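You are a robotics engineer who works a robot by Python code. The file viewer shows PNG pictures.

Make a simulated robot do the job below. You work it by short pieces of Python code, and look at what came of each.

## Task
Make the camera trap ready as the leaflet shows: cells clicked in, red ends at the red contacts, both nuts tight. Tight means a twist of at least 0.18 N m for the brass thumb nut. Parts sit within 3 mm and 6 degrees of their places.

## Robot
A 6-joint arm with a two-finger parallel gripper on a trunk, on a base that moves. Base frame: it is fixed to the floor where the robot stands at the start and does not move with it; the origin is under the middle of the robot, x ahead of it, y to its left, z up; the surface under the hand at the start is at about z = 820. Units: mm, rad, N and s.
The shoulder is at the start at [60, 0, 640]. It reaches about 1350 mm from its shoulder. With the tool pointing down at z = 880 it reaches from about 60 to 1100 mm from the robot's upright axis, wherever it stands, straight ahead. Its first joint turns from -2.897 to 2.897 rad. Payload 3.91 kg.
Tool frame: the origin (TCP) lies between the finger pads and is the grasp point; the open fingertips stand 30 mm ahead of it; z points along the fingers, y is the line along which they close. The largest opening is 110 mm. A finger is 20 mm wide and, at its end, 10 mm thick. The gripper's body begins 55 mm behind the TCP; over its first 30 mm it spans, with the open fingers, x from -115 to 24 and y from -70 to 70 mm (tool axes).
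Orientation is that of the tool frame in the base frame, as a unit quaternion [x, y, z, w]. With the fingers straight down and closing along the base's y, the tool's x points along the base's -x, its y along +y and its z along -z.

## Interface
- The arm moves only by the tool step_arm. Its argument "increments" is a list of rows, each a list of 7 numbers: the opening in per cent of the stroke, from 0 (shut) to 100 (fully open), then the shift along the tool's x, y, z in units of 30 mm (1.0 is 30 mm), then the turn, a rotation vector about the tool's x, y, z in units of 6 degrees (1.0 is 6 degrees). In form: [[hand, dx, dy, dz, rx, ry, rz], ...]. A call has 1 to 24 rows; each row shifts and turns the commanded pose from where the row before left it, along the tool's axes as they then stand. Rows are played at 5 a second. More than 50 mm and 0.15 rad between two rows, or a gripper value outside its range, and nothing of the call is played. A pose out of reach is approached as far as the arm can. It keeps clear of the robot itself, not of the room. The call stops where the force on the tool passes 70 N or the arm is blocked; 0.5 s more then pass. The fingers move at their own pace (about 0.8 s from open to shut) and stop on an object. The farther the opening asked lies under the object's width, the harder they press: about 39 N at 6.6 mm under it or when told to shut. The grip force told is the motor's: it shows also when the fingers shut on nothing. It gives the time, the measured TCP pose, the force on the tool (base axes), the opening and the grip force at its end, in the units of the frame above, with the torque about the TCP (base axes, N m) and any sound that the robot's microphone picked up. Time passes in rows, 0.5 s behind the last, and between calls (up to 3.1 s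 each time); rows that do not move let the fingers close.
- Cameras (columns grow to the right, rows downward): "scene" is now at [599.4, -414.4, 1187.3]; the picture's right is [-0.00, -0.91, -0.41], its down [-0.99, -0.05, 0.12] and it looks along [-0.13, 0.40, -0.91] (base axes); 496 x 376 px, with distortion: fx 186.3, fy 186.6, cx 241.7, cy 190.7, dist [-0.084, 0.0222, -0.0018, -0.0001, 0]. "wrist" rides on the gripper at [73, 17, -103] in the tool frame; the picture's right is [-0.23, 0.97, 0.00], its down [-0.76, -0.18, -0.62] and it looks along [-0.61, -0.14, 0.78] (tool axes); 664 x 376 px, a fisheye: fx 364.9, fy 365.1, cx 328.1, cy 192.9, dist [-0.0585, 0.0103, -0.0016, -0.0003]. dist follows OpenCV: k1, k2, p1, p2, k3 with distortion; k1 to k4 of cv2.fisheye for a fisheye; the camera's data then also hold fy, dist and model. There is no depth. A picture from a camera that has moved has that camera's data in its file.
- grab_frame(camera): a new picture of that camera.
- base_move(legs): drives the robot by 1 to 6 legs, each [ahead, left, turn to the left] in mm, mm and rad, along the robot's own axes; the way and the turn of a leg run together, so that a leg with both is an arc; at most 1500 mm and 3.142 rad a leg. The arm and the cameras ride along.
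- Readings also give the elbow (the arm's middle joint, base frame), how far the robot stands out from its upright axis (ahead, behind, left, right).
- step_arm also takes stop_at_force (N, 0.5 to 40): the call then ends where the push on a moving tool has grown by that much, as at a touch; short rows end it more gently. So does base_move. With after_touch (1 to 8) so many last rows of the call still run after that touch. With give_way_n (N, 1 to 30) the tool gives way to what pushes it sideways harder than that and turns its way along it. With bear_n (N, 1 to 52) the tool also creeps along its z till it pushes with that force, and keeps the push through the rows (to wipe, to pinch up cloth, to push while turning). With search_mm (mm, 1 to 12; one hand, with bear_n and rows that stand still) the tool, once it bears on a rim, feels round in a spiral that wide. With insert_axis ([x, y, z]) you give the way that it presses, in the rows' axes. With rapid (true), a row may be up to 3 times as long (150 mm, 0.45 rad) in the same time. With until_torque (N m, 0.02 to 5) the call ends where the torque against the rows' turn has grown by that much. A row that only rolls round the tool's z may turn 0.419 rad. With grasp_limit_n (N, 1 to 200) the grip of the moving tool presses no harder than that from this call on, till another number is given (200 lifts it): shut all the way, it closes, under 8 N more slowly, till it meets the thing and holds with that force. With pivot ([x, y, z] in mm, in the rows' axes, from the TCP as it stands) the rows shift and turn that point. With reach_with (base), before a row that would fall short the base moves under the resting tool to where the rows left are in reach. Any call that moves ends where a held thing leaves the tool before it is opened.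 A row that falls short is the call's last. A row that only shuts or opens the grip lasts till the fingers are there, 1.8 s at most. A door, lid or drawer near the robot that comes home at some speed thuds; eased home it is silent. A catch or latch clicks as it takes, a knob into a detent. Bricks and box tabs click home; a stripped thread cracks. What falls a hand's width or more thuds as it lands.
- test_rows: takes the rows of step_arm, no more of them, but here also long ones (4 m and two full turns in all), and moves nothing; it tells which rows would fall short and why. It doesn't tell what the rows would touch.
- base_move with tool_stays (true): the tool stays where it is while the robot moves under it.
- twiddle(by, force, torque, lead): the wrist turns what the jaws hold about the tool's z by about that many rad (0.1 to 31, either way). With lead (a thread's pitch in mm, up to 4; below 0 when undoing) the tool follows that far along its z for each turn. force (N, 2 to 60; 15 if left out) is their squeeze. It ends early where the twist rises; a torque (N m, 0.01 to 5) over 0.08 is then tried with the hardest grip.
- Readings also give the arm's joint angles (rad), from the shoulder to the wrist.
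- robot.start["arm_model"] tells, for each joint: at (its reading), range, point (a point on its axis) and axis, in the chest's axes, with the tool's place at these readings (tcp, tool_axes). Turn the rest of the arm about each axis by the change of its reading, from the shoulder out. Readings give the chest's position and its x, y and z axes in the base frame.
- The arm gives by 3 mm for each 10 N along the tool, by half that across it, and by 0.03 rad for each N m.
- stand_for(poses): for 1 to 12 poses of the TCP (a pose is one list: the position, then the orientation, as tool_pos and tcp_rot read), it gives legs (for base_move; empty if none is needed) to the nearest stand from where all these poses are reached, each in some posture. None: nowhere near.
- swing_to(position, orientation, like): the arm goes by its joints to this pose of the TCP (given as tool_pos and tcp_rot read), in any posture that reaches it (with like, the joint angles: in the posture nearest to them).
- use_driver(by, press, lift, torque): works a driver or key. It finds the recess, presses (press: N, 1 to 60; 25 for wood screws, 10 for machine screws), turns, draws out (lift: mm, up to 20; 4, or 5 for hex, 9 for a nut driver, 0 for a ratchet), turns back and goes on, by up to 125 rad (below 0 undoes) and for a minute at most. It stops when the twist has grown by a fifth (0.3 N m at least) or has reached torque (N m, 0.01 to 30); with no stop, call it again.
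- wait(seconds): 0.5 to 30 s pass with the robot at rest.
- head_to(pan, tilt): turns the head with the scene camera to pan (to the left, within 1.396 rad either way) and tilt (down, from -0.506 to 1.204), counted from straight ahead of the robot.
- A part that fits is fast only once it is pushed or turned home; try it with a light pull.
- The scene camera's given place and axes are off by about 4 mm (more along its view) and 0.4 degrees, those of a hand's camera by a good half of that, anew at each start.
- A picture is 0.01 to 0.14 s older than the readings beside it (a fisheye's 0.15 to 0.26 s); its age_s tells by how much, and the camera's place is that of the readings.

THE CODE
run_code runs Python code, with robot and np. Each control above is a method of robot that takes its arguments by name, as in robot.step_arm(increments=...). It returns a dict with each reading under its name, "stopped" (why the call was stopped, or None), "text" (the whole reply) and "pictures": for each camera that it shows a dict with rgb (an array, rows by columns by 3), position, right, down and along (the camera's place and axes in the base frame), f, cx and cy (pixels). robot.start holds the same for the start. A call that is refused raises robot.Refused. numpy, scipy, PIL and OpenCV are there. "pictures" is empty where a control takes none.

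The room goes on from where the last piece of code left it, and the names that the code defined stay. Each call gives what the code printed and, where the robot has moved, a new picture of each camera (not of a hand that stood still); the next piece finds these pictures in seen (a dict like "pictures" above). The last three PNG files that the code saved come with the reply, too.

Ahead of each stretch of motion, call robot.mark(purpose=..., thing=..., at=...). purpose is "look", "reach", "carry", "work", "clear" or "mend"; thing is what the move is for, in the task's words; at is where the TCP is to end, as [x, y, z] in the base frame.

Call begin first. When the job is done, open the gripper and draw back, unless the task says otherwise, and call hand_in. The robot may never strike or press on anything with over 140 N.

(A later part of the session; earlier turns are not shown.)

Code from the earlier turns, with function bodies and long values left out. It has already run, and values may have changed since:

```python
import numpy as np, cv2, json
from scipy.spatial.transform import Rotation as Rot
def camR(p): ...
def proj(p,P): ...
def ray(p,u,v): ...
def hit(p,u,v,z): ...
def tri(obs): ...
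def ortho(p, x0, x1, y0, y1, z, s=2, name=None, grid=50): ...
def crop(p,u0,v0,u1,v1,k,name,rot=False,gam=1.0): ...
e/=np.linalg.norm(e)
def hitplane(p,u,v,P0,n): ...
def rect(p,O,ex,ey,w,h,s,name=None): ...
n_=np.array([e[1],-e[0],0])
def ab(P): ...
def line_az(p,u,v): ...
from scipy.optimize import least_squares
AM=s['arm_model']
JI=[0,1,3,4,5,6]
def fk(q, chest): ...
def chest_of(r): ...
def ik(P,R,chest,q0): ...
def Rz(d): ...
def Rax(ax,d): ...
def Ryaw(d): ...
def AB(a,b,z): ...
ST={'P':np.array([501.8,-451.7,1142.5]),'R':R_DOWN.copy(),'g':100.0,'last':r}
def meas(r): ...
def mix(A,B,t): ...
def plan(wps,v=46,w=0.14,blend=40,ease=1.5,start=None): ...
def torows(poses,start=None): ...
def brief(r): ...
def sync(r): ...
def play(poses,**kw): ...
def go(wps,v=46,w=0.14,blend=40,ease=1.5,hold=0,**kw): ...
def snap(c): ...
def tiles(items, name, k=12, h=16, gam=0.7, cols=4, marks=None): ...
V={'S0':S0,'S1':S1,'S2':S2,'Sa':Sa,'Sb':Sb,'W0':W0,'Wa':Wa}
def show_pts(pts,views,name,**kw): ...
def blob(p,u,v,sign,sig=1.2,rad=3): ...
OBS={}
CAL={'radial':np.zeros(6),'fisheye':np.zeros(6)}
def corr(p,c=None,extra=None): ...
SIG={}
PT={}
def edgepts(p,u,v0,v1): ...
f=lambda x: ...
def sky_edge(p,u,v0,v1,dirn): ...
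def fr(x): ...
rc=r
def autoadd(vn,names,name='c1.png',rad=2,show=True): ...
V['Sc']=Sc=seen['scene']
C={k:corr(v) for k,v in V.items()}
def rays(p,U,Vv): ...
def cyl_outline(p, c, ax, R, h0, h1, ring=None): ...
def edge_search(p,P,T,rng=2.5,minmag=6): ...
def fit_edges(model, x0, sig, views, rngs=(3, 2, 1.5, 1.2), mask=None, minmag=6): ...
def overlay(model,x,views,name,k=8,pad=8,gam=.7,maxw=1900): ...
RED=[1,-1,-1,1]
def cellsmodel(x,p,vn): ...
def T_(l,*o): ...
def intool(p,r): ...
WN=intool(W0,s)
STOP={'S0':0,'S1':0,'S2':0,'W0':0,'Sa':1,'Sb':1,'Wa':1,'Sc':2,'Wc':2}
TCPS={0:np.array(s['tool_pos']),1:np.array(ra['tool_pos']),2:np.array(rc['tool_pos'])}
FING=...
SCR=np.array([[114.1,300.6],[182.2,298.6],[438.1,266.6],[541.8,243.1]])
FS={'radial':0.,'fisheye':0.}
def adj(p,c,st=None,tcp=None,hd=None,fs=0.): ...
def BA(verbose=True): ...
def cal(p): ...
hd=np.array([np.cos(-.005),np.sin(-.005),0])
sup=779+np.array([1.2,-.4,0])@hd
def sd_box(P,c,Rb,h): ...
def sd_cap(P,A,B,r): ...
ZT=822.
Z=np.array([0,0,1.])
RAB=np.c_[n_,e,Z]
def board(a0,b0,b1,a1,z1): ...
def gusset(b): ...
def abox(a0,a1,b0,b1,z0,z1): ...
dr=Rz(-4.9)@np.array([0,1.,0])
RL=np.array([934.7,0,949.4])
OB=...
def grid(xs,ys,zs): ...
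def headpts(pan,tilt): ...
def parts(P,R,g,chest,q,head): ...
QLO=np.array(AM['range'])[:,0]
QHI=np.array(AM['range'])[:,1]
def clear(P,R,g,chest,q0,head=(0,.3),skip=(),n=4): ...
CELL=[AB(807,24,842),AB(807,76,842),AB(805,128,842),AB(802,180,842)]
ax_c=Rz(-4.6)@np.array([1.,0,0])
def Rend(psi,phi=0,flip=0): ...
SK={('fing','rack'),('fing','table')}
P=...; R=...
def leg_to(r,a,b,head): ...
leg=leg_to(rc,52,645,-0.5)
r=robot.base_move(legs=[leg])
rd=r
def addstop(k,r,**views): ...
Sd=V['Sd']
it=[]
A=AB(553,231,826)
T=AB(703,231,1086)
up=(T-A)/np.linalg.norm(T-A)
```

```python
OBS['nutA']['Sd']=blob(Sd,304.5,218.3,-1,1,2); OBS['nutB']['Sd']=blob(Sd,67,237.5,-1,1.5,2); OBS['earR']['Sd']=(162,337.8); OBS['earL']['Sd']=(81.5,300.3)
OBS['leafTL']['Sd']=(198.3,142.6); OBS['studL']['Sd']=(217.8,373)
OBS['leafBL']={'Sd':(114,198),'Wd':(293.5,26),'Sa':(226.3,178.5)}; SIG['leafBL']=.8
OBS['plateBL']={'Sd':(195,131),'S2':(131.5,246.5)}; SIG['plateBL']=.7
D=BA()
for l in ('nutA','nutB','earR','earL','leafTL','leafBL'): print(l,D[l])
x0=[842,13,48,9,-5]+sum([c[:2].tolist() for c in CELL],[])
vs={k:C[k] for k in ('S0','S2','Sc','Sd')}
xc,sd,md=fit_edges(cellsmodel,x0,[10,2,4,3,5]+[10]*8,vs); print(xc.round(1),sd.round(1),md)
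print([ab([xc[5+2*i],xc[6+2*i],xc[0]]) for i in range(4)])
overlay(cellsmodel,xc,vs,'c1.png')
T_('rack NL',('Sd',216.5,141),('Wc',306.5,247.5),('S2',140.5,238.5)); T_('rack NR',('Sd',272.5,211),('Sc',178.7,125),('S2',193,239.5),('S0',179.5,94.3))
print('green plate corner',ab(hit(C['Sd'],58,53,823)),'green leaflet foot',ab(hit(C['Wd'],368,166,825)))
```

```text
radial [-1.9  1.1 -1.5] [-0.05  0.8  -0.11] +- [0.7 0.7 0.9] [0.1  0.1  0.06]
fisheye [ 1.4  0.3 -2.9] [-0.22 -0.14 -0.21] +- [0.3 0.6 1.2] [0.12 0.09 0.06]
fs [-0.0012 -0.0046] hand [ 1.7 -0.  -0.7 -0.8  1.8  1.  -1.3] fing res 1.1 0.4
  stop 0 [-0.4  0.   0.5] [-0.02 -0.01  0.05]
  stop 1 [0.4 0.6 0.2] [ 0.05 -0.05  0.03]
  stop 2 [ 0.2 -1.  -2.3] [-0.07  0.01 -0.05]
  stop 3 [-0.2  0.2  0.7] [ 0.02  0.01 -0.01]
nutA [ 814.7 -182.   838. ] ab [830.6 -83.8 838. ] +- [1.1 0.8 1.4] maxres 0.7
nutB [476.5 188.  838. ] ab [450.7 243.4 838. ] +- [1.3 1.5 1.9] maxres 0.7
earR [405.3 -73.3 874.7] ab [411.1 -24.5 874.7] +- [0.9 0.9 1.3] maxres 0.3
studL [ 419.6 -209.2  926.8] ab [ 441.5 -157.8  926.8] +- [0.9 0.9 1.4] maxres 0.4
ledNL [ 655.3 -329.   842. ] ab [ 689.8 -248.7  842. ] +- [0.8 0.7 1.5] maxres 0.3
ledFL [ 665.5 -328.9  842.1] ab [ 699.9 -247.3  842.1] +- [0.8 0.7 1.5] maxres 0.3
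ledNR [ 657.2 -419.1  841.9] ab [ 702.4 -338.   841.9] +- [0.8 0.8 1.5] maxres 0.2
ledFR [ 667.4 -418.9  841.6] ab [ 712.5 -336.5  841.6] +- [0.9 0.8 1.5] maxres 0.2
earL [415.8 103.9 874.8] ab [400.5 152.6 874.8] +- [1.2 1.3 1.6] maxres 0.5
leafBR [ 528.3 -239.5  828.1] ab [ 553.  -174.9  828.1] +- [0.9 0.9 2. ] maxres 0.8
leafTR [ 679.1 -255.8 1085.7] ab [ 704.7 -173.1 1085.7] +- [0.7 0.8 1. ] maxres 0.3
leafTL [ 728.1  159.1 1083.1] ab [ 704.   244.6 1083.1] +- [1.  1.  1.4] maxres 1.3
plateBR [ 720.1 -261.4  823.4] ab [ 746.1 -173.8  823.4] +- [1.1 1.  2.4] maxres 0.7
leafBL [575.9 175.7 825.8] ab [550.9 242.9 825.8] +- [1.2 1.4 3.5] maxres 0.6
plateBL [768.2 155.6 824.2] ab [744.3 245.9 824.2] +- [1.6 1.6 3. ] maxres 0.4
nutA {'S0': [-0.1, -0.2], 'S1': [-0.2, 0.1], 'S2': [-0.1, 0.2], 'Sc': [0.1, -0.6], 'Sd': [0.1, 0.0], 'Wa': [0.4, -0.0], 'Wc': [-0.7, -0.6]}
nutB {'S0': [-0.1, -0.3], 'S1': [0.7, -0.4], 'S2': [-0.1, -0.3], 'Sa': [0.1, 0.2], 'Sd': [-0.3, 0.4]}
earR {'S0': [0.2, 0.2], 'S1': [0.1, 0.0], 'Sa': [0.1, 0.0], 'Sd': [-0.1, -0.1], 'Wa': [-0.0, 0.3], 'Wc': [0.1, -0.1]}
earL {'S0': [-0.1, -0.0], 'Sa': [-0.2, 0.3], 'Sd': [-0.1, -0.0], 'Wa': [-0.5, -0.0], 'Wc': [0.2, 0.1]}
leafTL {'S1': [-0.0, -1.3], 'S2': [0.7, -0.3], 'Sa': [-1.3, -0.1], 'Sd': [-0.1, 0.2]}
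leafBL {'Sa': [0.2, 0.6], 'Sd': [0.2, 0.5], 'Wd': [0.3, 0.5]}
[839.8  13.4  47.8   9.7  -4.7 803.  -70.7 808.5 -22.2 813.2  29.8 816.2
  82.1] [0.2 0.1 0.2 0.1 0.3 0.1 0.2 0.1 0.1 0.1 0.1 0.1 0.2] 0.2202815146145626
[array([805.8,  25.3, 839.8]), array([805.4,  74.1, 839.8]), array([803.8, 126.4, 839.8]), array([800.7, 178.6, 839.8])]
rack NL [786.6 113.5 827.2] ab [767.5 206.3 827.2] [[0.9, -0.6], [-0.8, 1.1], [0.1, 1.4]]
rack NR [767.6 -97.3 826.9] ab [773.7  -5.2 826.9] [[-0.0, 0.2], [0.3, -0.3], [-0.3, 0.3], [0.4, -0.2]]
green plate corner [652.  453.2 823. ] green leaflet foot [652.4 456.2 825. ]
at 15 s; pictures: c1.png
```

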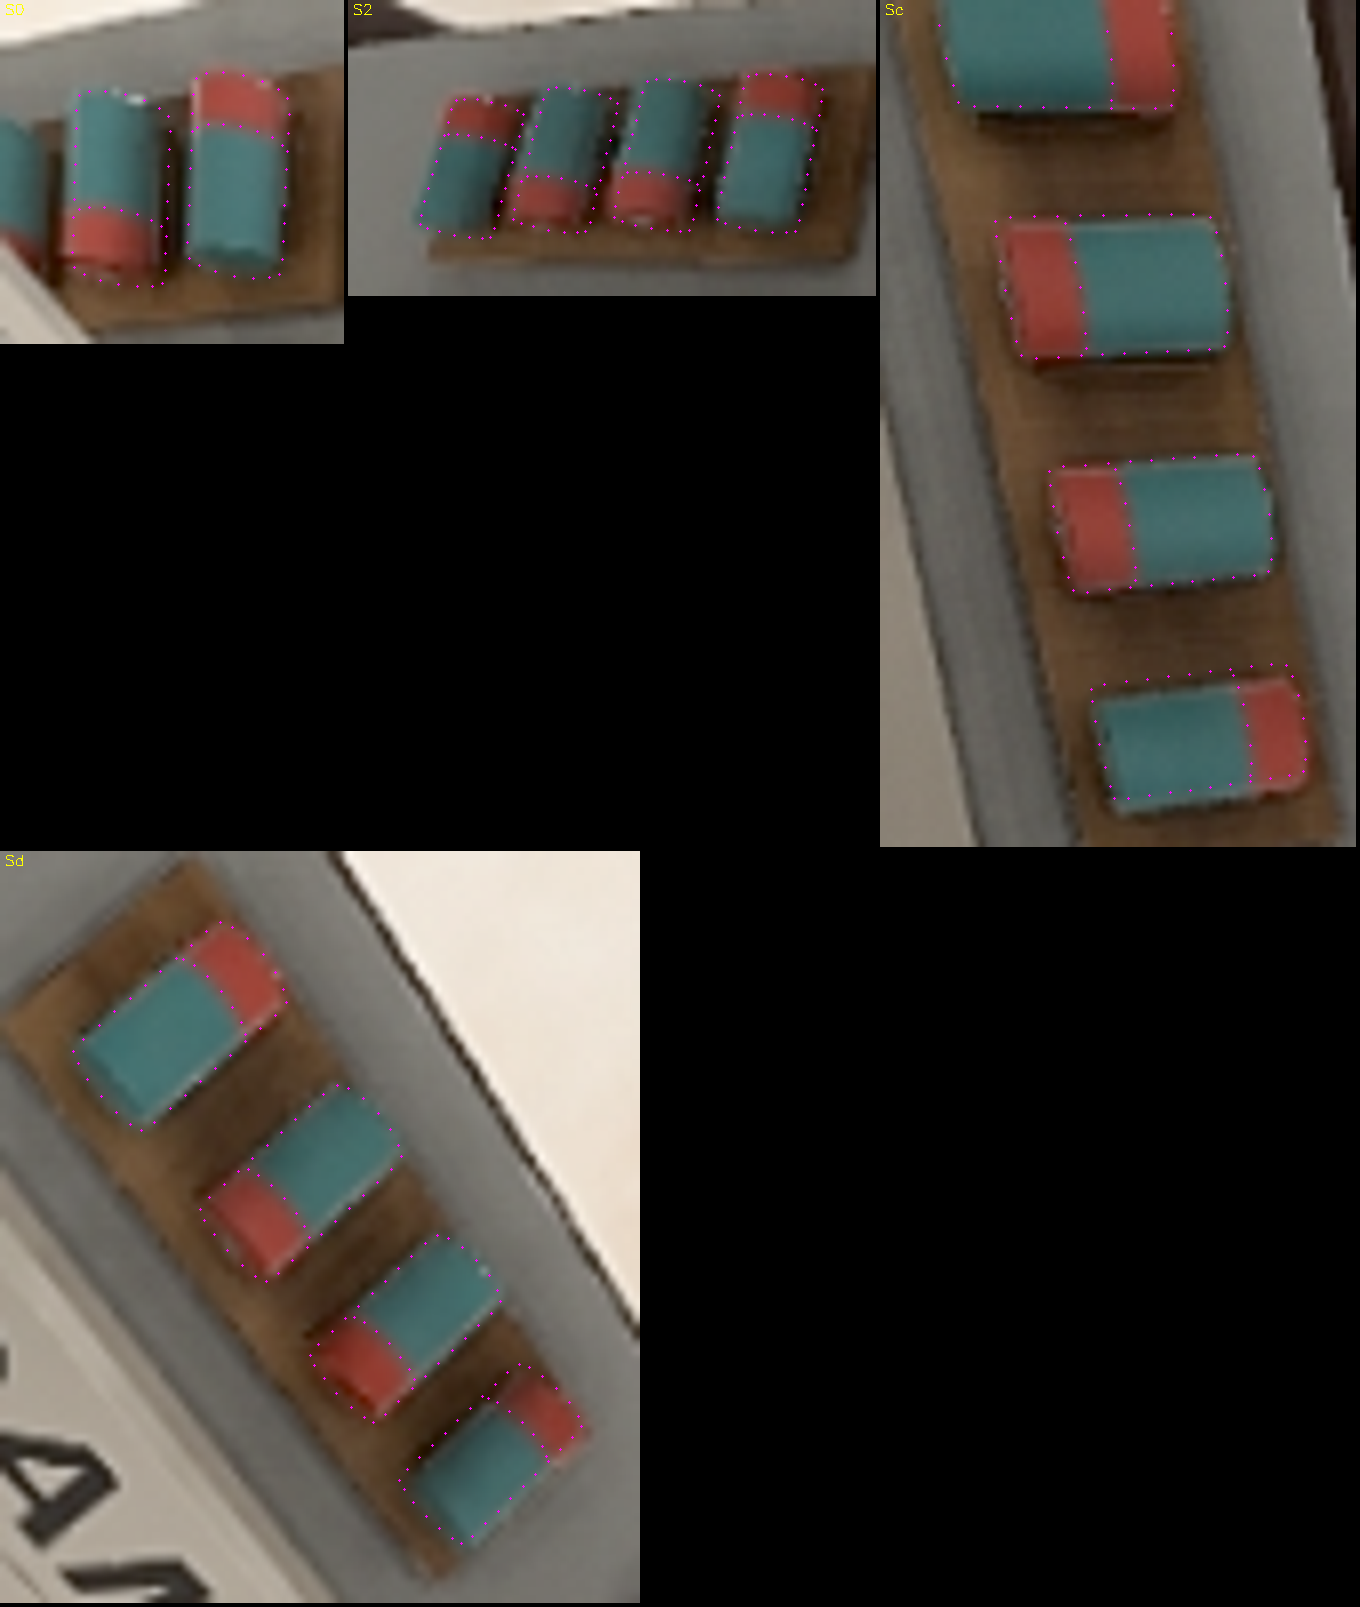

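```python
x0=[843,13,48,9.7,-4.7]+sum([AB(a,b,0)[:2].tolist() for a,b in [(805,21.5),(805,73.5),(803.5,125.5),(800.5,177.5)]],[])
xc,sd,md=fit_edges(cellsmodel,x0,[10,2,4,3,5]+[10]*8,vs,rngs=(1.5,1.2,1.2,1)); print(xc.round(1),md)
CELL=[np.array([xc[5+2*i],xc[6+2*i],xc[0]]) for i in range(4)]; print([ab(c) for c in CELL])
ZT=823.
OB['leaf']=board(552,-175,246,705,1086); OB['rack']=abox(770,843,-5,210,820,829); OB['gleaf']=board(650,452,1040,805,1086)
OB['cover']=abox(343,470,-10,140,820,880); OB['ears']=abox(385,428,-42,170,865,877); OB['hood']=lambda P:sd_cap(P,AB(406,64,860),AB(406,64,885),26)
OB['trap']=abox(378,505,-355,-138,820,885); OB['studL']=lambda P:sd_cap(P,AB(441.5,-158,830),AB(441.5,-158,922),8); OB['studR']=lambda P:sd_cap(P,AB(445,-335,830),AB(445,-335,922),8)
OB['nutB']=lambda P:sd_cap(P,AB(451,243,822),AB(451,243,824),16)
HEAD=[-0.6,0.2]
def check(poses,skip=(),head=None,rows=True,q0=None,chest=None,start=None):
    r=ST['last']; q=np.array(q0 if q0 is not None else r['joint angles']); ch=chest or chest_of(r); worst={}; ml=9
    for i,(P,R,g) in enumerate(poses):
        o,q,lim,c=clear(P,R,g,ch,q,head or HEAD,skip,n=6); ml=min(ml,lim)
        if c>1e-6: print('no ik at',i)
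        for d,k,ob in o:
            if d<worst.get((k,ob),(999,))[0]: worst[(k,ob)]=(d,i)
    print(len(poses),'rows; joint margin',round(ml,2),'q end',q.round(2),'|',[(v[0],*k,v[1]) for k,v in sorted(worst.items(),key=lambda t:t[1])[:6]])
    if rows and len(poses)<=24 and start is None and q0 is None:
        t=robot.test_rows(increments=torows(poses)); print('   test:',t['text'][:200])
    return q
for i,psi,phi in ((3,30,0),(2,42,0),(1,48,0),(1,50,3),(1,52,3)):
    R=Rend(psi,phi); print(i,psi,phi,clear(CELL[i]-24*R[:,2],R,62,chest_of(rd),[0,.4,0,1.4,-.6,1.3,1.],head=(0,.3),skip=SK,n=4)[:2])
Rg=Rend(30); Pg=CELL[3]-24*Rg[:,2]
ps=plan([(AB(770,225,1160),Ryaw(-50),66),(AB(803,205,1050),Rend(18),66),(Pg+[0,0,45],Rg,66)],blend=60)
check(ps,SK,head=(0,.4))
```

```text
[841.7  13.3  47.3   9.7  -4.6 802.5 -71.6 808.3 -20.8 812.7  29.2 815.9
  82.7] 0.21884094190355266
[array([805.3,  24.3, 841.7]), array([805.1,  75.5, 841.7]), array([803.5, 125.7, 841.7]), array([800.3, 179.2, 841.7])]
3 30 0 ([(21.5, 'fing', 'gusL'), (38.9, 'body', 'rail'), (40.1, 'fore', 'leaf'), (41.0, 'body', 'gusL')], array([ 0.06707978,  0.32808016,  0.        ,  1.59353723, -0.54191669,
        1.02561866,  1.32366382]))
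2 42 0 ([(23.1, 'fing', 'gusL'), (26.2, 'body', 'gusL'), (33.7, 'fore', 'leaf'), (37.4, 'body', 'rail')], array([ 0.08332401,  0.35476017,  0.        ,  1.60802833, -0.80470869,
        0.94793589,  1.4774405 ]))
1 48 0 ([(10.4, 'fore', 'leaf'), (19.2, 'body', 'gusL'), (26.0, 'wcam', 'rack'), (26.1, 'wcam', 'table')], array([ 0.12038572,  0.38999465,  0.        ,  1.58781711, -0.94205929,
        0.90569967,  1.54297041]))
1 50 3 ([(18.4, 'fore', 'leaf'), (19.9, 'wcam', 'table'), (20.2, 'body', 'gusL'), (21.2, 'wcam', 'rack')], array([ 0.1100219 ,  0.39980209,  0.        ,  1.58419297, -0.98819735,
        0.9433879 ,  1.54213501]))
1 52 3 ([(14.4, 'wcam', 'table'), (17.2, 'wcam', 'rack'), (18.9, 'body', 'gusL'), (23.2, 'fore', 'leaf')], array([ 0.10471184,  0.39874253,  0.        ,  1.59775606, -1.03878557,
        0.94061799,  1.58382489]))
22 rows; joint margin -0.0 q end [ 0.07  0.31  0.    1.53 -0.52  1.09  1.28] | [(28.7, 'body', 'leaf', 17), (29.2, 'fing', 'leaf', 14), (31.5, 'fing', 'gusL', 21), (36.7, 'wrist', 'leaf', 21), (38.9, 'body', 'rail', 21), (39.3, 'fore', 'leaf', 21)]
   test: every row is in reach
at 15 s; pictures: scene, wrist
```

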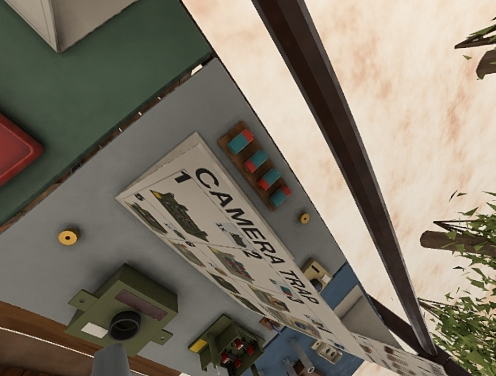

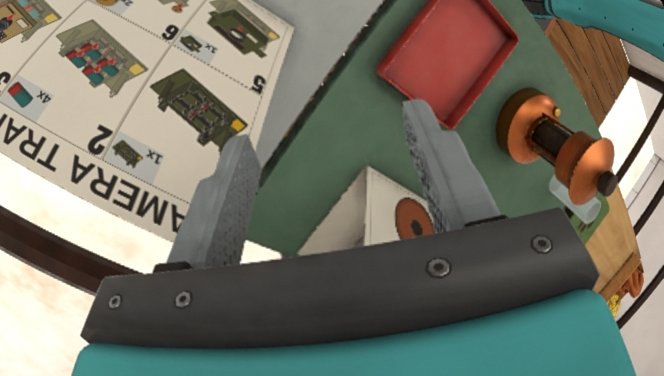

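```python
robot.mark(purpose="reach",thing="cell",at=(Pg+[0,0,45]).round().tolist())
r=robot.head_to(pan=0,tilt=0.45); HEAD=[0,.45]
r=play(ps); re_=r; print(r['stands out'])
```

```text
t 21.0 stop: None | pos [818.5  93.5 909. ] ab [801.6 190.2 909. ] err [ 1.6 -1.2  1.5] [-0.28 -0.15 -0.06] | F [-0.6, -0.4, -0.5] T [0.02, 0.02, 0.02] | w 71.9 gf 0.1 | q [0.065, 0.304, 0.0, 1.536, -0.527, 1.093, 1.288]
   > joints allow a turn about the tool's z of: [1.571, -4.189]
[919.0, 305.0, 305.0, 305.0]
at 21 s; pictures: scene, wrist
```

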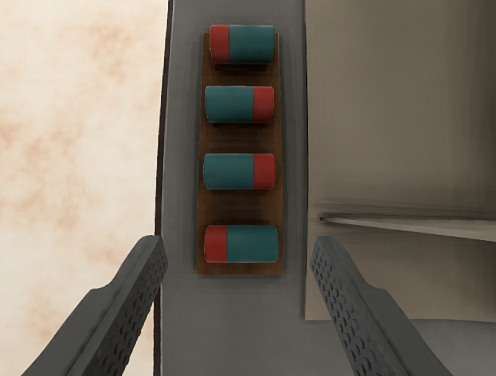

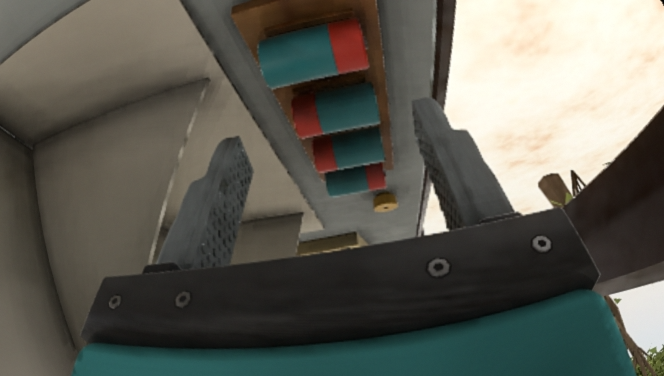

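```python
addstop(4,re_,Se=seen['scene'],We=seen['wrist']); Se=V['Se']; We=V['We']
it=[]
for vn in ('Se','We'):
    pt=intool(C[vn],re_)
    for sy in (-1,1):
        for sx in (1,-1):
            u,v=proj(pt,np.array([10.*sx,sy*71.9/2,30])); it.append((V[vn],u,v,f'{vn} x{sx} y{sy} {u:.1f},{v:.1f}'))
for l in ('nutA','plateBL','plateBR'):
    for vn in ('Se','We'):
        u,v=proj(C[vn],PT[l])
        if 0<u<V[vn]['rgb'].shape[1] and 0<v<376: it.append((V[vn],u,v,f'{l} {vn} {u:.1f},{v:.1f}'))
tiles(it,'c1.png',k=12,h=14,cols=4,gam=.55)
vs={k:C[k] for k in ('Se','We')}
overlay(cellsmodel,xc,vs,'c2.png',gam=.55,pad=20)
```

```text
at 21 s; pictures: c1.png, c2.png
```

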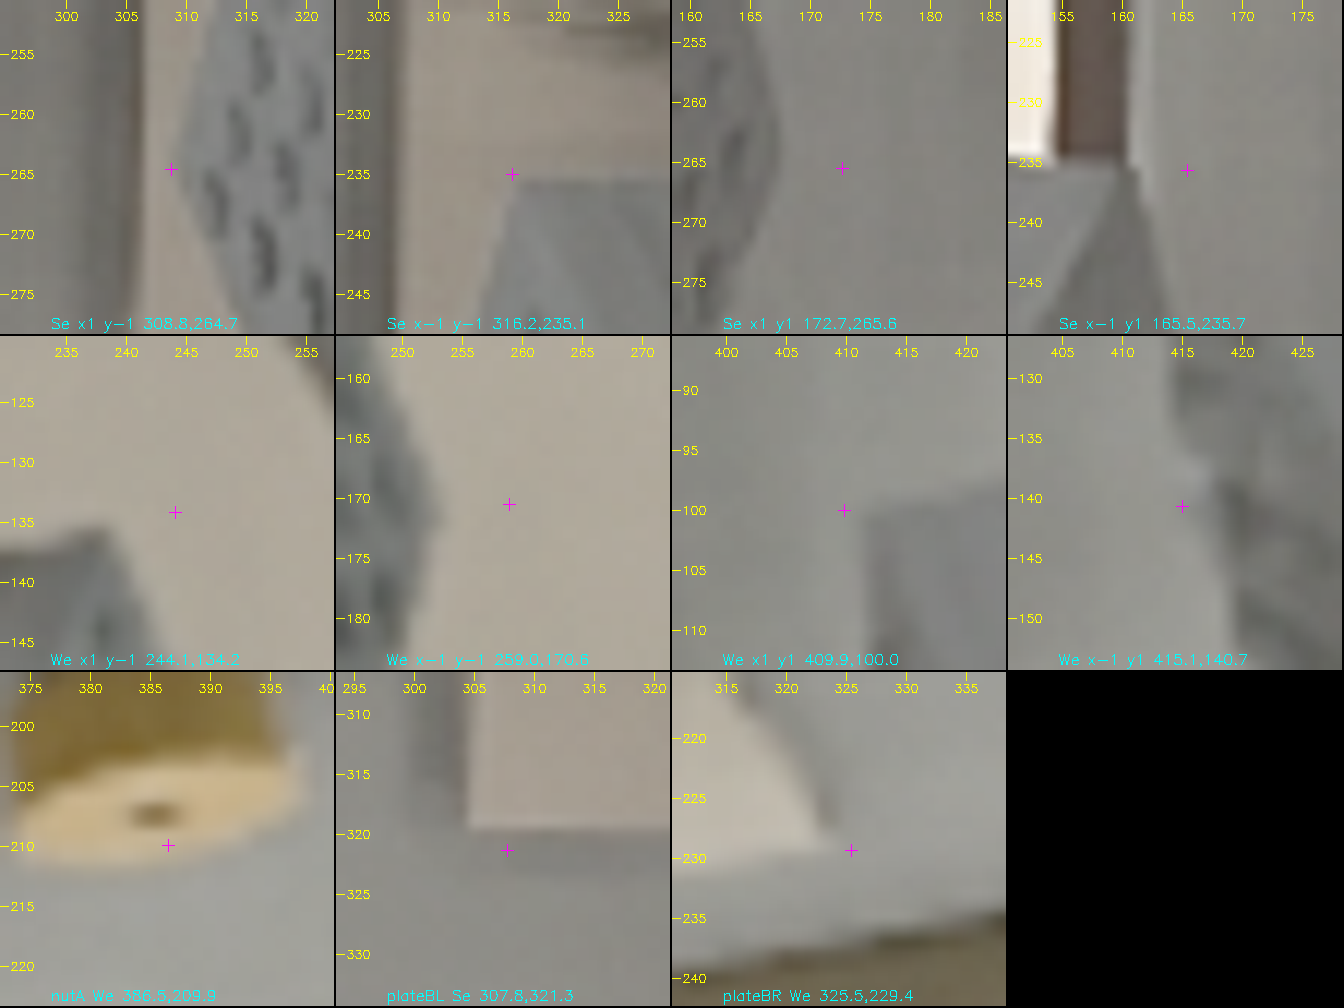

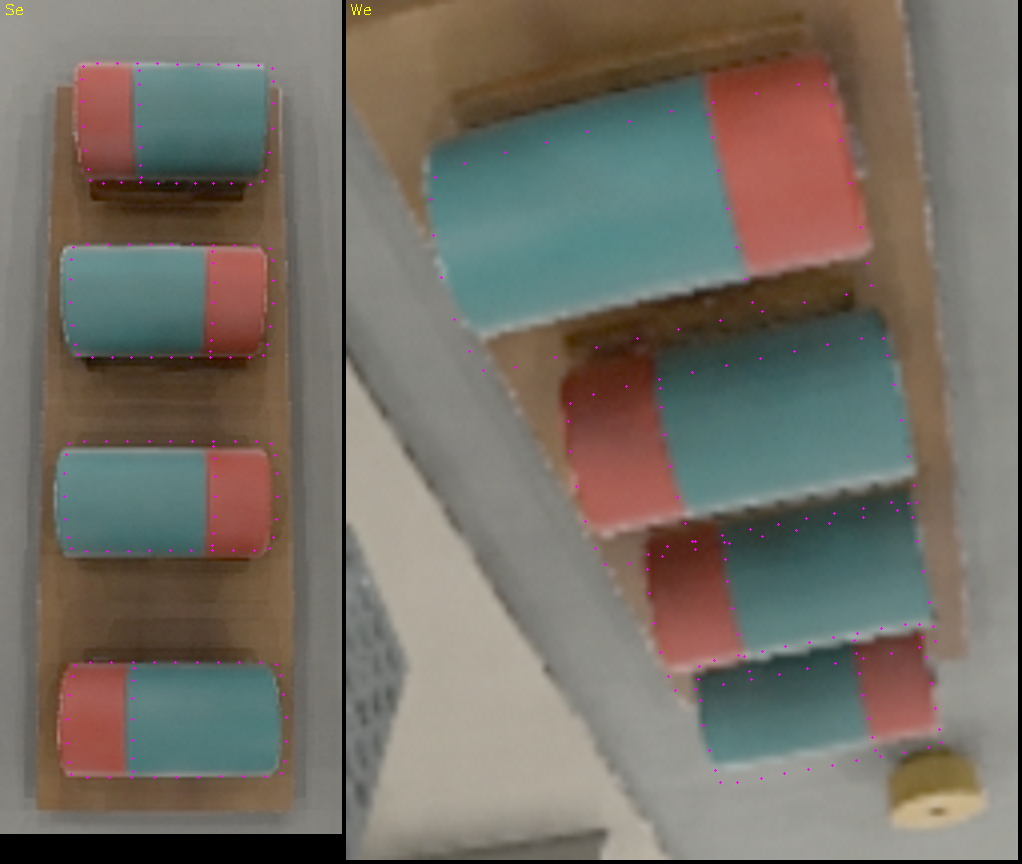

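```python
guess={'rackNL':AB(768,207,827),'rackNR':AB(773.5,-5,827),'rackFR':AB(839,-3,827),'rackFL':AB(833,209,827),'gusLfoot':AB(737,162,825),'gusRfoot':AB(736,-92,825)}
it=[]
for l,X in guess.items():
    for vn in ('Se','We','Sd','Sc'):
        u,v=proj(C[vn],X)
        if 0<u<V[vn]['rgb'].shape[1] and 0<v<376 and l.startswith('rack'): it.append((V[vn],u,v,f'{l} {vn} {u:.1f},{v:.1f}'))
tiles(it,'c1.png',k=12,h=14,cols=5,gam=.55)
```

```text
at 21 s; pictures: c1.png
```

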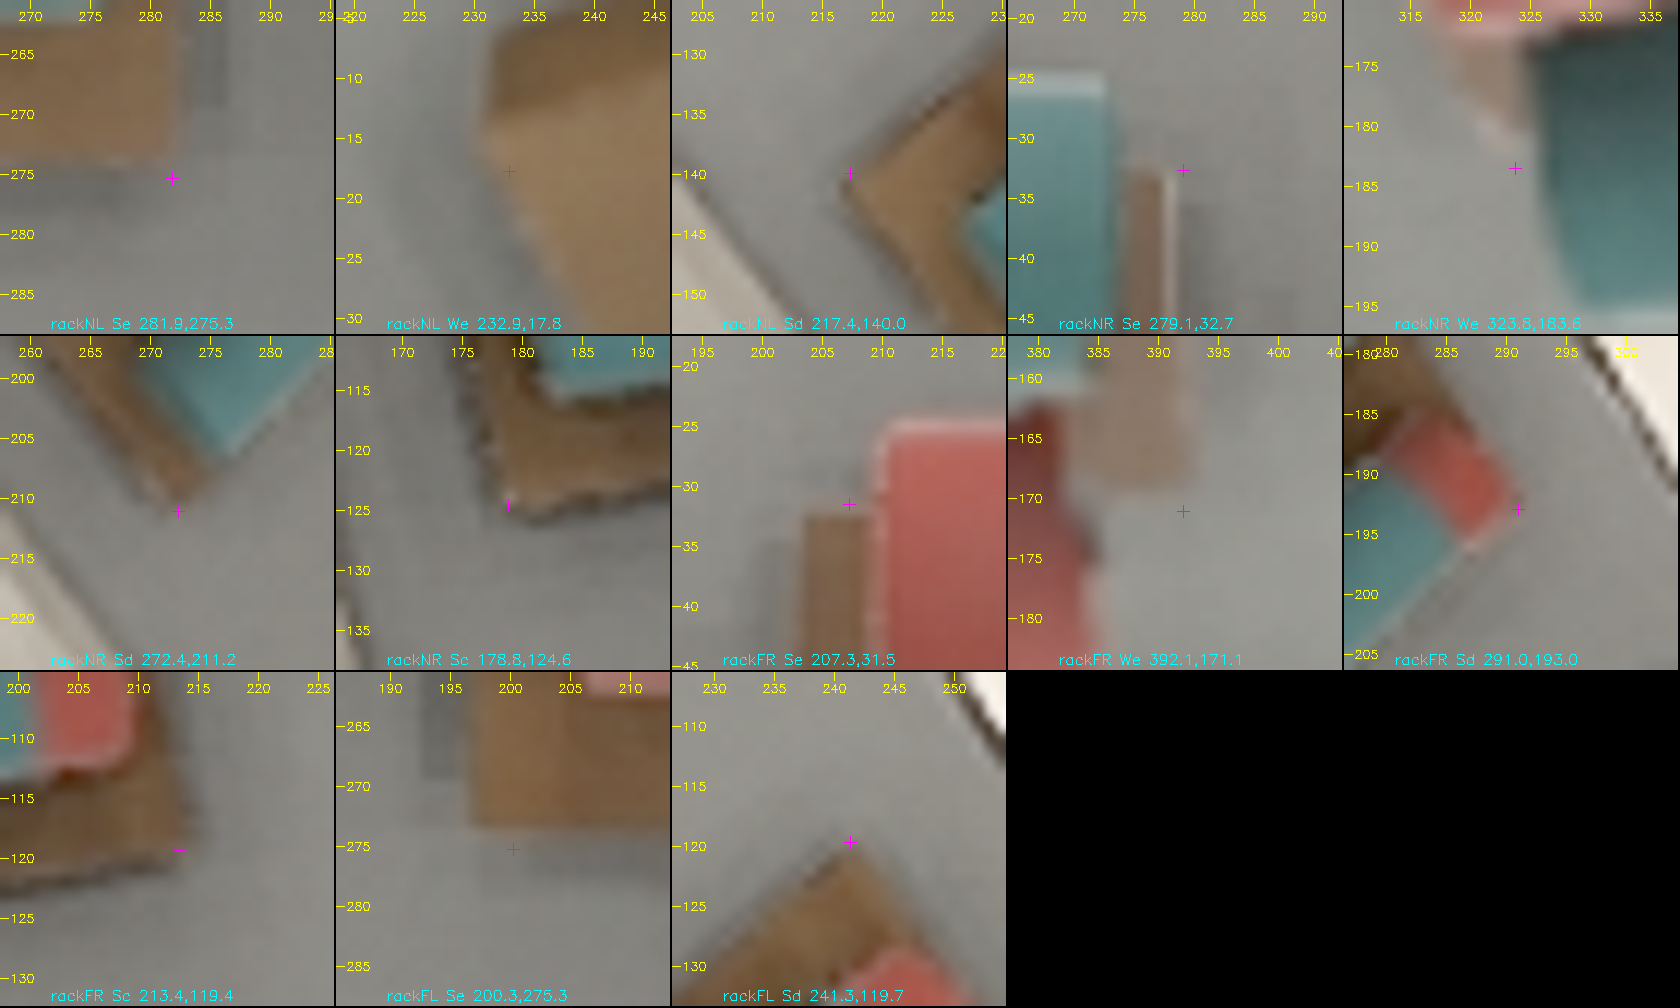

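```python
OBS['rackNL']={'Se':(282.4,274.3),'We':(230.7,14.4),'Sd':(216.3,141)}
OBS['rackNR']={'Se':(278.5,32.5),'Sd':(272.2,211.6),'Sc':(178.6,125.2)}
OBS['rackFR']={'Se':(203.4,32.4),'We':(393,169),'Sc':(214.3,119.8)}
OBS['rackFL']={'Se':(196.5,273.5),'Sd':(241.3,120)}
for l in ('rackNL','rackNR','rackFR','rackFL'): SIG[l]=.5
OBS['nutA']['We']=(385.2,207.4); OBS['plateBL']['Se']=(304.4,319.6); OBS['plateBR']['We']=(323.7,229)
FING+=[(71.9,1,-1,238.7,135.2),(71.9,-1,-1,253.4,171),(71.9,1,1,411.3,100.3)]
SN=intool(Se,re_); FINGS=[(SN,71.9,1,-1,309.2,265),(SN,71.9,-1,-1,316.3,235.4),(SN,71.9,1,1,167.8,265),(SN,71.9,-1,1,161.2,235.5)]
import inspect
def BA(verbose=True,nfev=30):
    names=[l for l in OBS if len(OBS[l])>=2]; vs=sorted({v for l in names for v in OBS[l]}); sts=sorted({STOP[v] for v in vs}); ns=len(sts); nv=len(vs)
    X0=np.array([tri([(cal(V[vn]),*uv) for vn,uv in OBS[l].items()])[0] for l in names])
    pri=np.r_[3,3,4,[np.radians(.4)]*3,1.5,1.5,2,[np.radians(.25)]*3,.003,.003,2,.5,.7,1,5,5,5]
    ps=np.r_[.6,.6,.8,[np.radians(.1)]*3]; n0=21
    def cams(x):
        c={'radial':x[:6],'fisheye':x[6:12]}; fs={'radial':x[12],'fisheye':x[13]}
        st=x[n0:n0+6*ns].reshape(-1,6); hd=x[n0+6*ns:n0+6*ns+3*nv].reshape(-1,3)
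        return {vn:adj(V[vn],c[V[vn]['model']],st[sts.index(STOP[vn])],TCPS[STOP[vn]],hd[j],fs[V[vn]['model']]) for j,vn in enumerate(vs)},st,hd
    IDX={vn:[i for i,l in enumerate(names) if vn in OBS[l]] for vn in vs}
    UV={vn:np.array([OBS[names[i]][vn] for i in IDX[vn]]) for vn in vs}; SG={vn:np.array([SIG.get(names[i],.3) for i in IDX[vn]])[:,None] for vn in vs}
    def f(x,det=False):
        cs,st,hd=cams(x); X=x[n0+6*ns+3*nv:].reshape(-1,3)
        res=[x[:n0]/pri,(st/ps).ravel(),(hd/np.radians(.04)).ravel()]; D={}
        w=adj(WN,x[6:12],fs=x[13]); fp=lambda wd,sx,sy:[sx*(10+x[15]),sy*(wd/2+x[14]),30+x[16]]
        F=np.array([fp(*t[:3]) for t in FING]); ef=proj(w,F)-np.array([t[3:] for t in FING])
        eg=proj(adj(SN,x[:6],fs=x[12]),np.array([fp(*t[1:4]) for t in FINGS]))-np.array([t[4:] for t in FINGS])
        Sx=np.array([[24+x[17],y,-64+x[20]] for y in (-45.5-x[18],-25-x[19],25+x[19],45.5+x[18])]); es=proj(w,Sx)-SCR
        res+=[ef.ravel()/.7,es.ravel()/.4,eg.ravel()/.6]; D['fing']={'f':ef.round(1).tolist(),'s':es.round(1).tolist(),'g':eg.round(1).tolist()}
        for vn in vs:
            er=proj(cs[vn],X[IDX[vn]])-UV[vn]; res.append((er/SG[vn]).ravel())
            if det:
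                for i,e_ in zip(IDX[vn],er): D.setdefault(names[i],{})[vn]=e_.round(1).tolist()
        return D if det else np.concatenate(res)
    x0=np.r_[CAL['radial'],CAL['fisheye'],np.zeros(9+6*ns+3*nv),X0.ravel()]
    o=least_squares(f,x0,loss='soft_l1',f_scale=2,x_scale='jac',max_nfev=nfev,ftol=1e-4)
    CAL['radial']=o.x[:6].copy(); CAL['fisheye']=o.x[6:12].copy(); FS['radial'],FS['fisheye']=o.x[12:14]
    sd=np.sqrt(np.diag(np.linalg.inv(o.jac.T@o.jac))); cs,st,hd=cams(o.x); C.update(cs)
    X=o.x[n0+6*ns+3*nv:].reshape(-1,3); D=f(o.x,True); SD=sd[n0+6*ns+3*nv:].reshape(-1,3)
    for k,i in (('radial',0),('fisheye',6)): print(k,CAL[k][:3].round(1),np.degrees(CAL[k][3:]).round(2),'+-',sd[i:i+3].round(1),np.degrees(sd[i+3:i+6]).round(2))
    print('fs',o.x[12:14].round(4),'hand',o.x[14:21].round(1),'fing res',[np.abs(D['fing'][k]).max() for k in 'fsg'])
    for k,t in zip(sts,st): print('  stop',k,t[:3].round(1),np.degrees(t[3:]).round(2))
    for l,x,s_ in zip(names,X,SD):
        PT[l]=x
        if verbose is True or (verbose and any(l.startswith(t) for t in verbose)): print(l,x.round(1),'ab',ab(x),'+-',s_.round(1),'maxres',max(np.abs(v).max() for v in D[l].values()))
    return D
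D=BA(['rack','nut','plate','stud'])
def cellsmodel(x,p,vn):
    z,R,L,ring,yaw=x[:5]; ax=Rz(yaw)@np.array([1.,0,0]); PP=[];TT=[]
    for i in range(4):
        if vn=='We' and i<3: continue
        P,T,_=cyl_outline(p,np.array([x[5+2*i],x[6+2*i],z]),ax*RED[i],R,-L/2,L/2,ring); PP.append(P);TT.append(T)
    return np.vstack(PP),np.vstack(TT)
vs={k:cal(V[k]) for k in ('Se','We')}
xc[0]=843
xc,sd,md=fit_edges(cellsmodel,xc,[10,2,4,3,5]+[10]*8,vs,rngs=(4,3,2,1.5,1.2)); print(xc.round(1),md)
CELL=[np.array([xc[5+2*i],xc[6+2*i],xc[0]]) for i in range(4)]; print([ab(c) for c in CELL])
overlay(cellsmodel,xc,vs,'c2.png',gam=.55,pad=20)
```

```text
radial [-0.5  1.1 -2.4] [-0.02  0.63 -0.06] +- [0.2 0.4 0.7] [0.09 0.08 0.06]
fisheye [ 1.2  0.  -2.7] [-0.26 -0.07 -0.23] +- [0.2 0.4 0.9] [0.11 0.07 0.06]
fs [ 0.0015 -0.0043] hand [ 1.6 -0.1 -0.2 -0.5  1.6  0.8 -1.2] fing res [np.float64(1.6), np.float64(0.4), np.float64(0.8)]
  stop 0 [-0.5  0.2  0.1] [-0.07  0.02  0.06]
  stop 1 [ 0.4  0.4 -0. ] [ 0.02 -0.01 -0.  ]
  stop 2 [ 0.1 -1.4 -2.9] [-0.06  0.03 -0.08]
  stop 3 [-0.1  0.3  0.8] [ 0.05 -0.03 -0.02]
  stop 4 [-0.   0.   0.6] [-0.06  0.    0.1 ]
nutA [ 815.  -181.8  836.4] ab [830.8 -83.5 836.4] +- [0.6 0.7 1. ] maxres 0.8
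nutB [476.4 188.8 837.3] ab [450.5 244.1 837.3] +- [1.2 1.3 1.8] maxres 0.7
studL [ 419.5 -209.2  925.9] ab [ 441.4 -157.8  925.9] +- [0.8 0.8 1.2] maxres 0.4
plateBR [ 719.6 -261.6  823.7] ab [ 745.6 -174.1  823.7] +- [0.7 0.8 1.4] maxres 0.7
plateBL [769.2 155.6 822.3] ab [745.2 246.  822.3] +- [0.8 1.2 2. ] maxres 0.4
rackNL [785.8 114.3 824.8] ab [766.6 207.  824.8] +- [0.6 0.6 1. ] maxres 0.8
rackNR [767.  -98.  827.4] ab [773.2  -6.1 827.4] +- [0.7 1.  1.4] maxres 0.4
rackFR [ 835.1 -104.5  825.8] ab [841.6  -4.4 825.8] +- [0.7 1.  1.1] maxres 0.8
rackFL [854.6 107.9 824.7] ab [835.7 208.8 824.7] +- [1.  1.  2.9] maxres 0.6
[841.4  13.3  48.2   9.7  -4.8 803.  -73.2 809.3 -21.3 813.7  30.6 816.3
  82.8] 0.11728292316264123
[array([806.1,  22.8, 841.4]), array([806. ,  75.1, 841.4]), array([804.3, 127.2, 841.4]), array([800.7, 179.4, 841.4])]
at 21 s; pictures: c2.png
```

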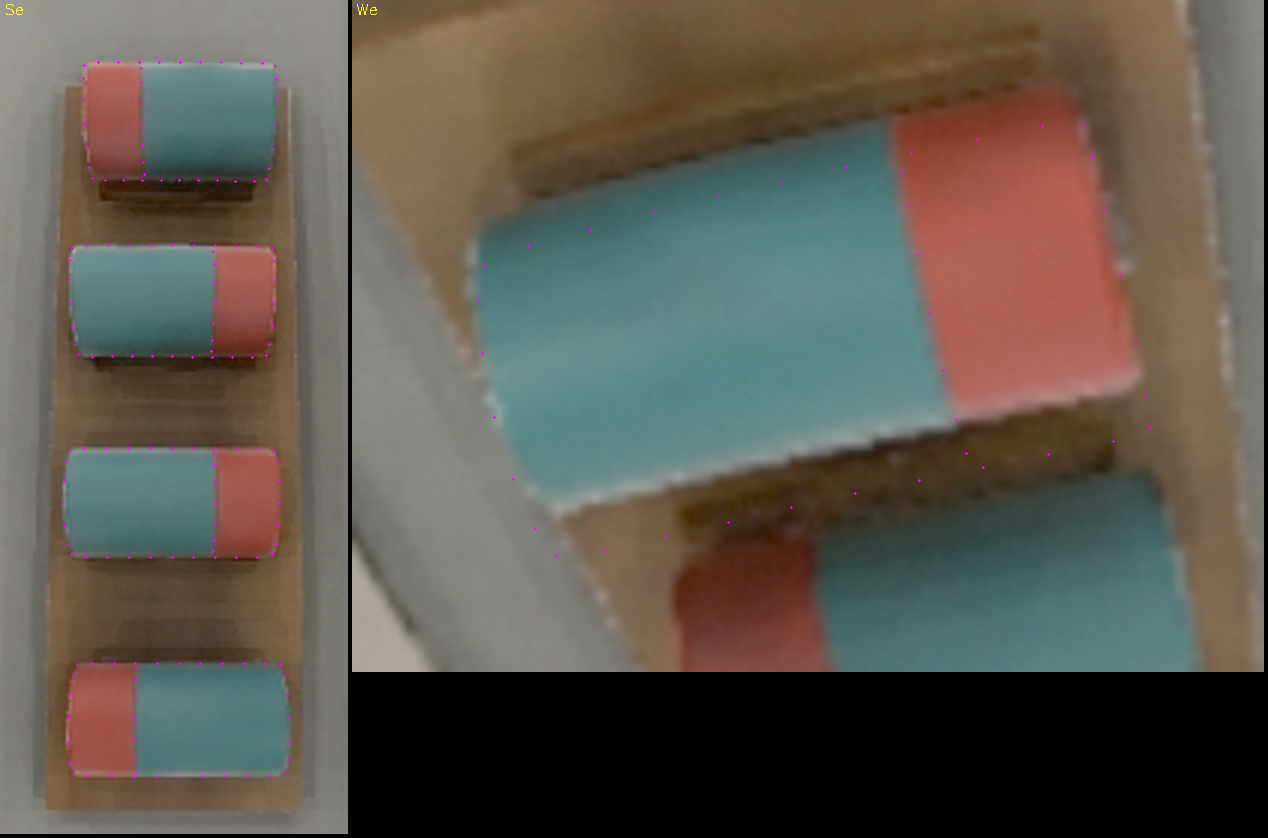

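```python
xc[0]=838.5
xc,sd,md=fit_edges(cellsmodel,xc,[10,2,4,3,5]+[10]*8,vs,rngs=(4,3,2,1.5,1.2)); print(xc.round(1),md)
CELL=[np.array([xc[5+2*i],xc[6+2*i],xc[0]]) for i in range(4)]; print([ab(c) for c in CELL])
overlay(cellsmodel,xc,vs,'c2.png',gam=.55,pad=20)
```

```text
[837.8  13.6  49.1  10.   -4.7 802.7 -76.6 809.2 -23.3 813.7  29.9 816.2
  83.6] 0.14103028932497227
[array([806.1,  19.4, 837.8]), array([806.3,  73.1, 837.8]), array([804.3, 126.5, 837.8]), array([800.5, 180.1, 837.8])]
at 21 s; pictures: c2.png
```

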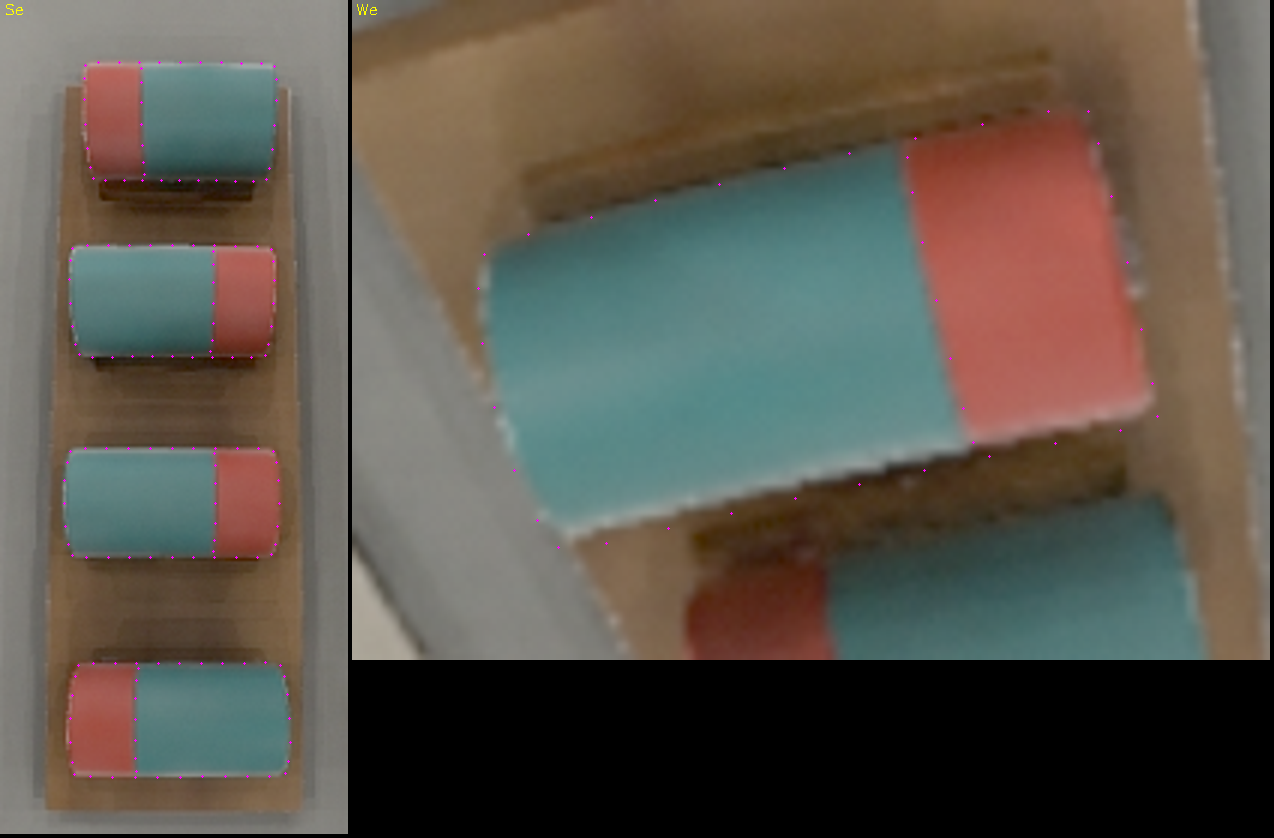

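```python
def grip(g,**kw):
    r=robot.step_arm(increments=[[g,0,0,0,0,0,0]],**kw); ST['g']=g; brief(r); return r
for c in CELL: c[2]=838.4
CELL[0]+=e*1.2; CELL[1]+=e*.6; CELL[3]-=e*.3
sync(re_); ST['g']=66
Pg=CELL[3]+.7*ax_c-24*Rg[:,2]
robot.mark(purpose="reach",thing="cell",at=Pg.round().tolist())
r=go([(Pg,Rg,58)],v=20)
r=grip(30,grasp_limit_n=20); rg4=r
```

```text
t 22.7 stop: None | pos [815.5  94.9 858.3] ab [798.4 191.3 858.3] err [-2.3 -0.3 -0.9] [ 0.04 -0.   -0.1 ] | F [-0.4, -0.3, 1.3] T [-0.01, -0.06, 0.02] | w 64.1 gf 0.2 | q [0.065, 0.319, 0.0, 1.607, -0.546, 1.021, 1.333]
   > joints allow a turn about the tool's z of: [1.571, -4.189]
t 23.7 stop: None | pos [816.   95.3 858.3] ab [798.9 191.7 858.3] err [-1.8  0.1 -0.9] [ 0.06  0.02 -0.02] | F [1.1, 0.2, 1.6] T [-0.07, -0.02, 0.02] | w 49.4 gf 18.1 | q [0.065, 0.321, 0.0, 1.606, -0.545, 1.021, 1.332]
   > mean force: [0.27, 0.23, 0.98]
   > joints allow a turn about the tool's z of: [1.571, -4.189]
at 24 s; pictures: scene, wrist
```

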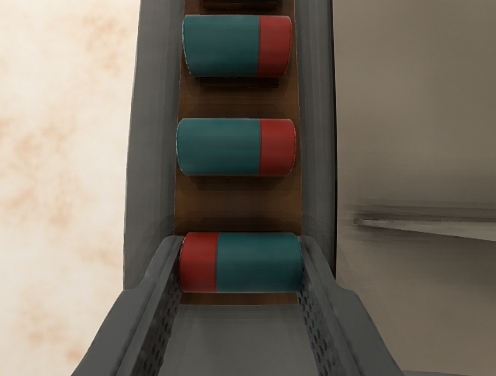

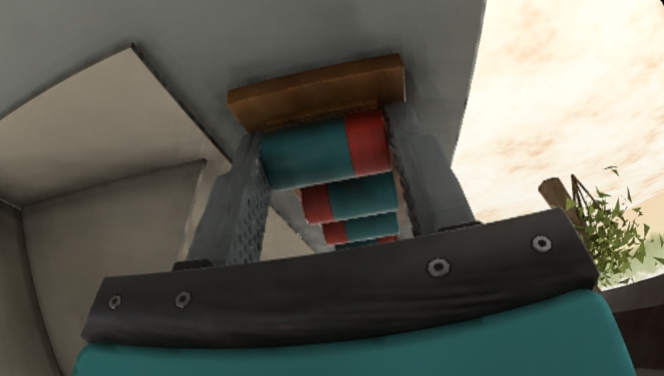

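```python
sync(rg4); ST['g']=30
P,R=meas(rg4); off4=R.T@(CELL[3]-P); print('cell in tool',off4.round(1))
G2=AB(490,205,833.1)
OB['cover']=abox(343,468,-5,138,820,876); OB['hood']=lambda P:sd_cap(P,AB(406,64,850),AB(406,64,875),25)
Rs=Ryaw(-184.6); Ps=G2+[0,0,24]
ps=plan([(P+[0,0,60],Rg),(AB(795,205,1060),Rend(12)),(AB(705,215,1185),Ryaw(-125)),(AB(520,208,1080),Ryaw(-172)),(Ps+[0,0,90],Rs),(Ps+[0,0,7],Rs)],blend=[30,60,70,60,30])
check([(p,Q,45) for p,Q,g in ps],SK)
print([ab(p+24*Q[:,2])[[0,2]].tolist() for p,Q,g in ps])
```

```text
cell in tool [-0.4  1.1 23.2]
20 rows; joint margin 0.22 q end [ 0.45 -0.01  0.    1.96  0.    1.19  2.27] | [(11.8, 'fing', 'leaf', 6), (13.7, 'fing', 'nutB', 19), (17.0, 'head', 'ears', 19), (24.7, 'body', 'leaf', 4), (29.2, 'fing', 'cover', 18), (30.6, 'head', 'cover', 19)]
   test: every row is in reach
[[799.3, 853.0], [799.2, 894.9], [798.1, 939.8], [796.6, 984.5], [788.4, 1028.8], [769.9, 1069.4], [747.9, 1101.2], [724.6, 1126.4], [698.6, 1138.4], [670.0, 1137.1], [639.2, 1123.7], [607.7, 1105.8], [576.2, 1087.9], [545.5, 1066.2], [518.8, 1031.0], [504.6, 987.6], [494.6, 942.8], [490.0, 897.2], [490.0, 855.2], [490.0, 840.1]]
at 24 s; pictures: scene, wrist
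```

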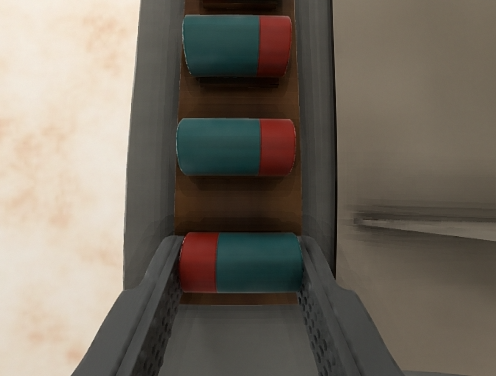

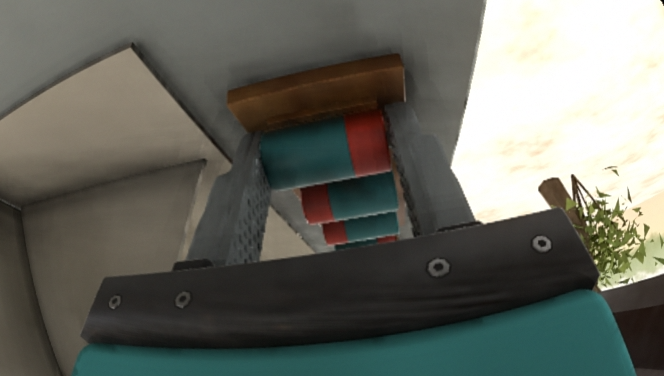

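```python
ps=plan([(P+[0,0,60],Rg),(AB(805,205,1130),Rend(6)),(AB(700,212,1185),Ryaw(-125)),(AB(520,208,1090),Ryaw(-172)),(Ps+[0,0,90],Rs),(Ps+[0,0,7],Rs)],blend=[30,60,60,60,30],ease=2)
check([(p,Q,45) for p,Q,g in ps],SK)
robot.mark(purpose="carry",thing="cell",at=Ps.round().tolist())
r=play(ps)
if not r['stopped']:
    sync(r); r=go([(ST['P']-[0,0,12],Rs)],v=2,ease=0,stop_at_force=2.5)
rs4=r
```

```text
22 rows; joint margin 0.19 q end [ 0.45 -0.01  0.    1.96  0.    1.19  2.27] | [(13.7, 'fing', 'nutB', 21), (17.0, 'head', 'ears', 21), (29.1, 'body', 'leaf', 2), (29.2, 'fing', 'cover', 20), (30.6, 'head', 'cover', 21), (31.6, 'fing', 'gusL', 0)]
   test: every row is in reach
t 28.7 stop: None | pos [510.  145.6 865.6] ab [489.1 205.2 865.6] err [-0.9  0.4  1.5] [-0.12 -0.11  0.36] | F [-0.9, -0.2, -0.7] T [-0.03, -0.03, 0.0] | w 49.5 gf 17.7 | q [0.45, -0.012, 0.0, 1.963, 0.0, 1.183, 2.267]
   > joints allow a turn about the tool's z of: [0.698, -5.236]
t 30.6 stop: stopped in row 6: the force on the tool changed by as much as was asked; the commanded pose now lies on the row's line, as far along as the tool got | pos [510.6 145.  855.8] ab [489.7 204.7 855.8] err [ 0.6 -0.6  2.2] [-0.   -0.11 -0.33] | F [-0.5, 1.7, 0.4] T [0.03, 0.08, 0.0] | w 49.5 gf 17.7 | q [0.449, -0.003, 0.0, 1.976, 0.0, 1.168, 2.278]
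   > joints allow a turn about the tool's z of: [0.698, -5.236]
   > stopped in row 6: the force on the tool changed by as much as was asked; the commanded pose now lies on the row's line, as far along as the tool got
at 31 s; pictures: scene, wrist
```

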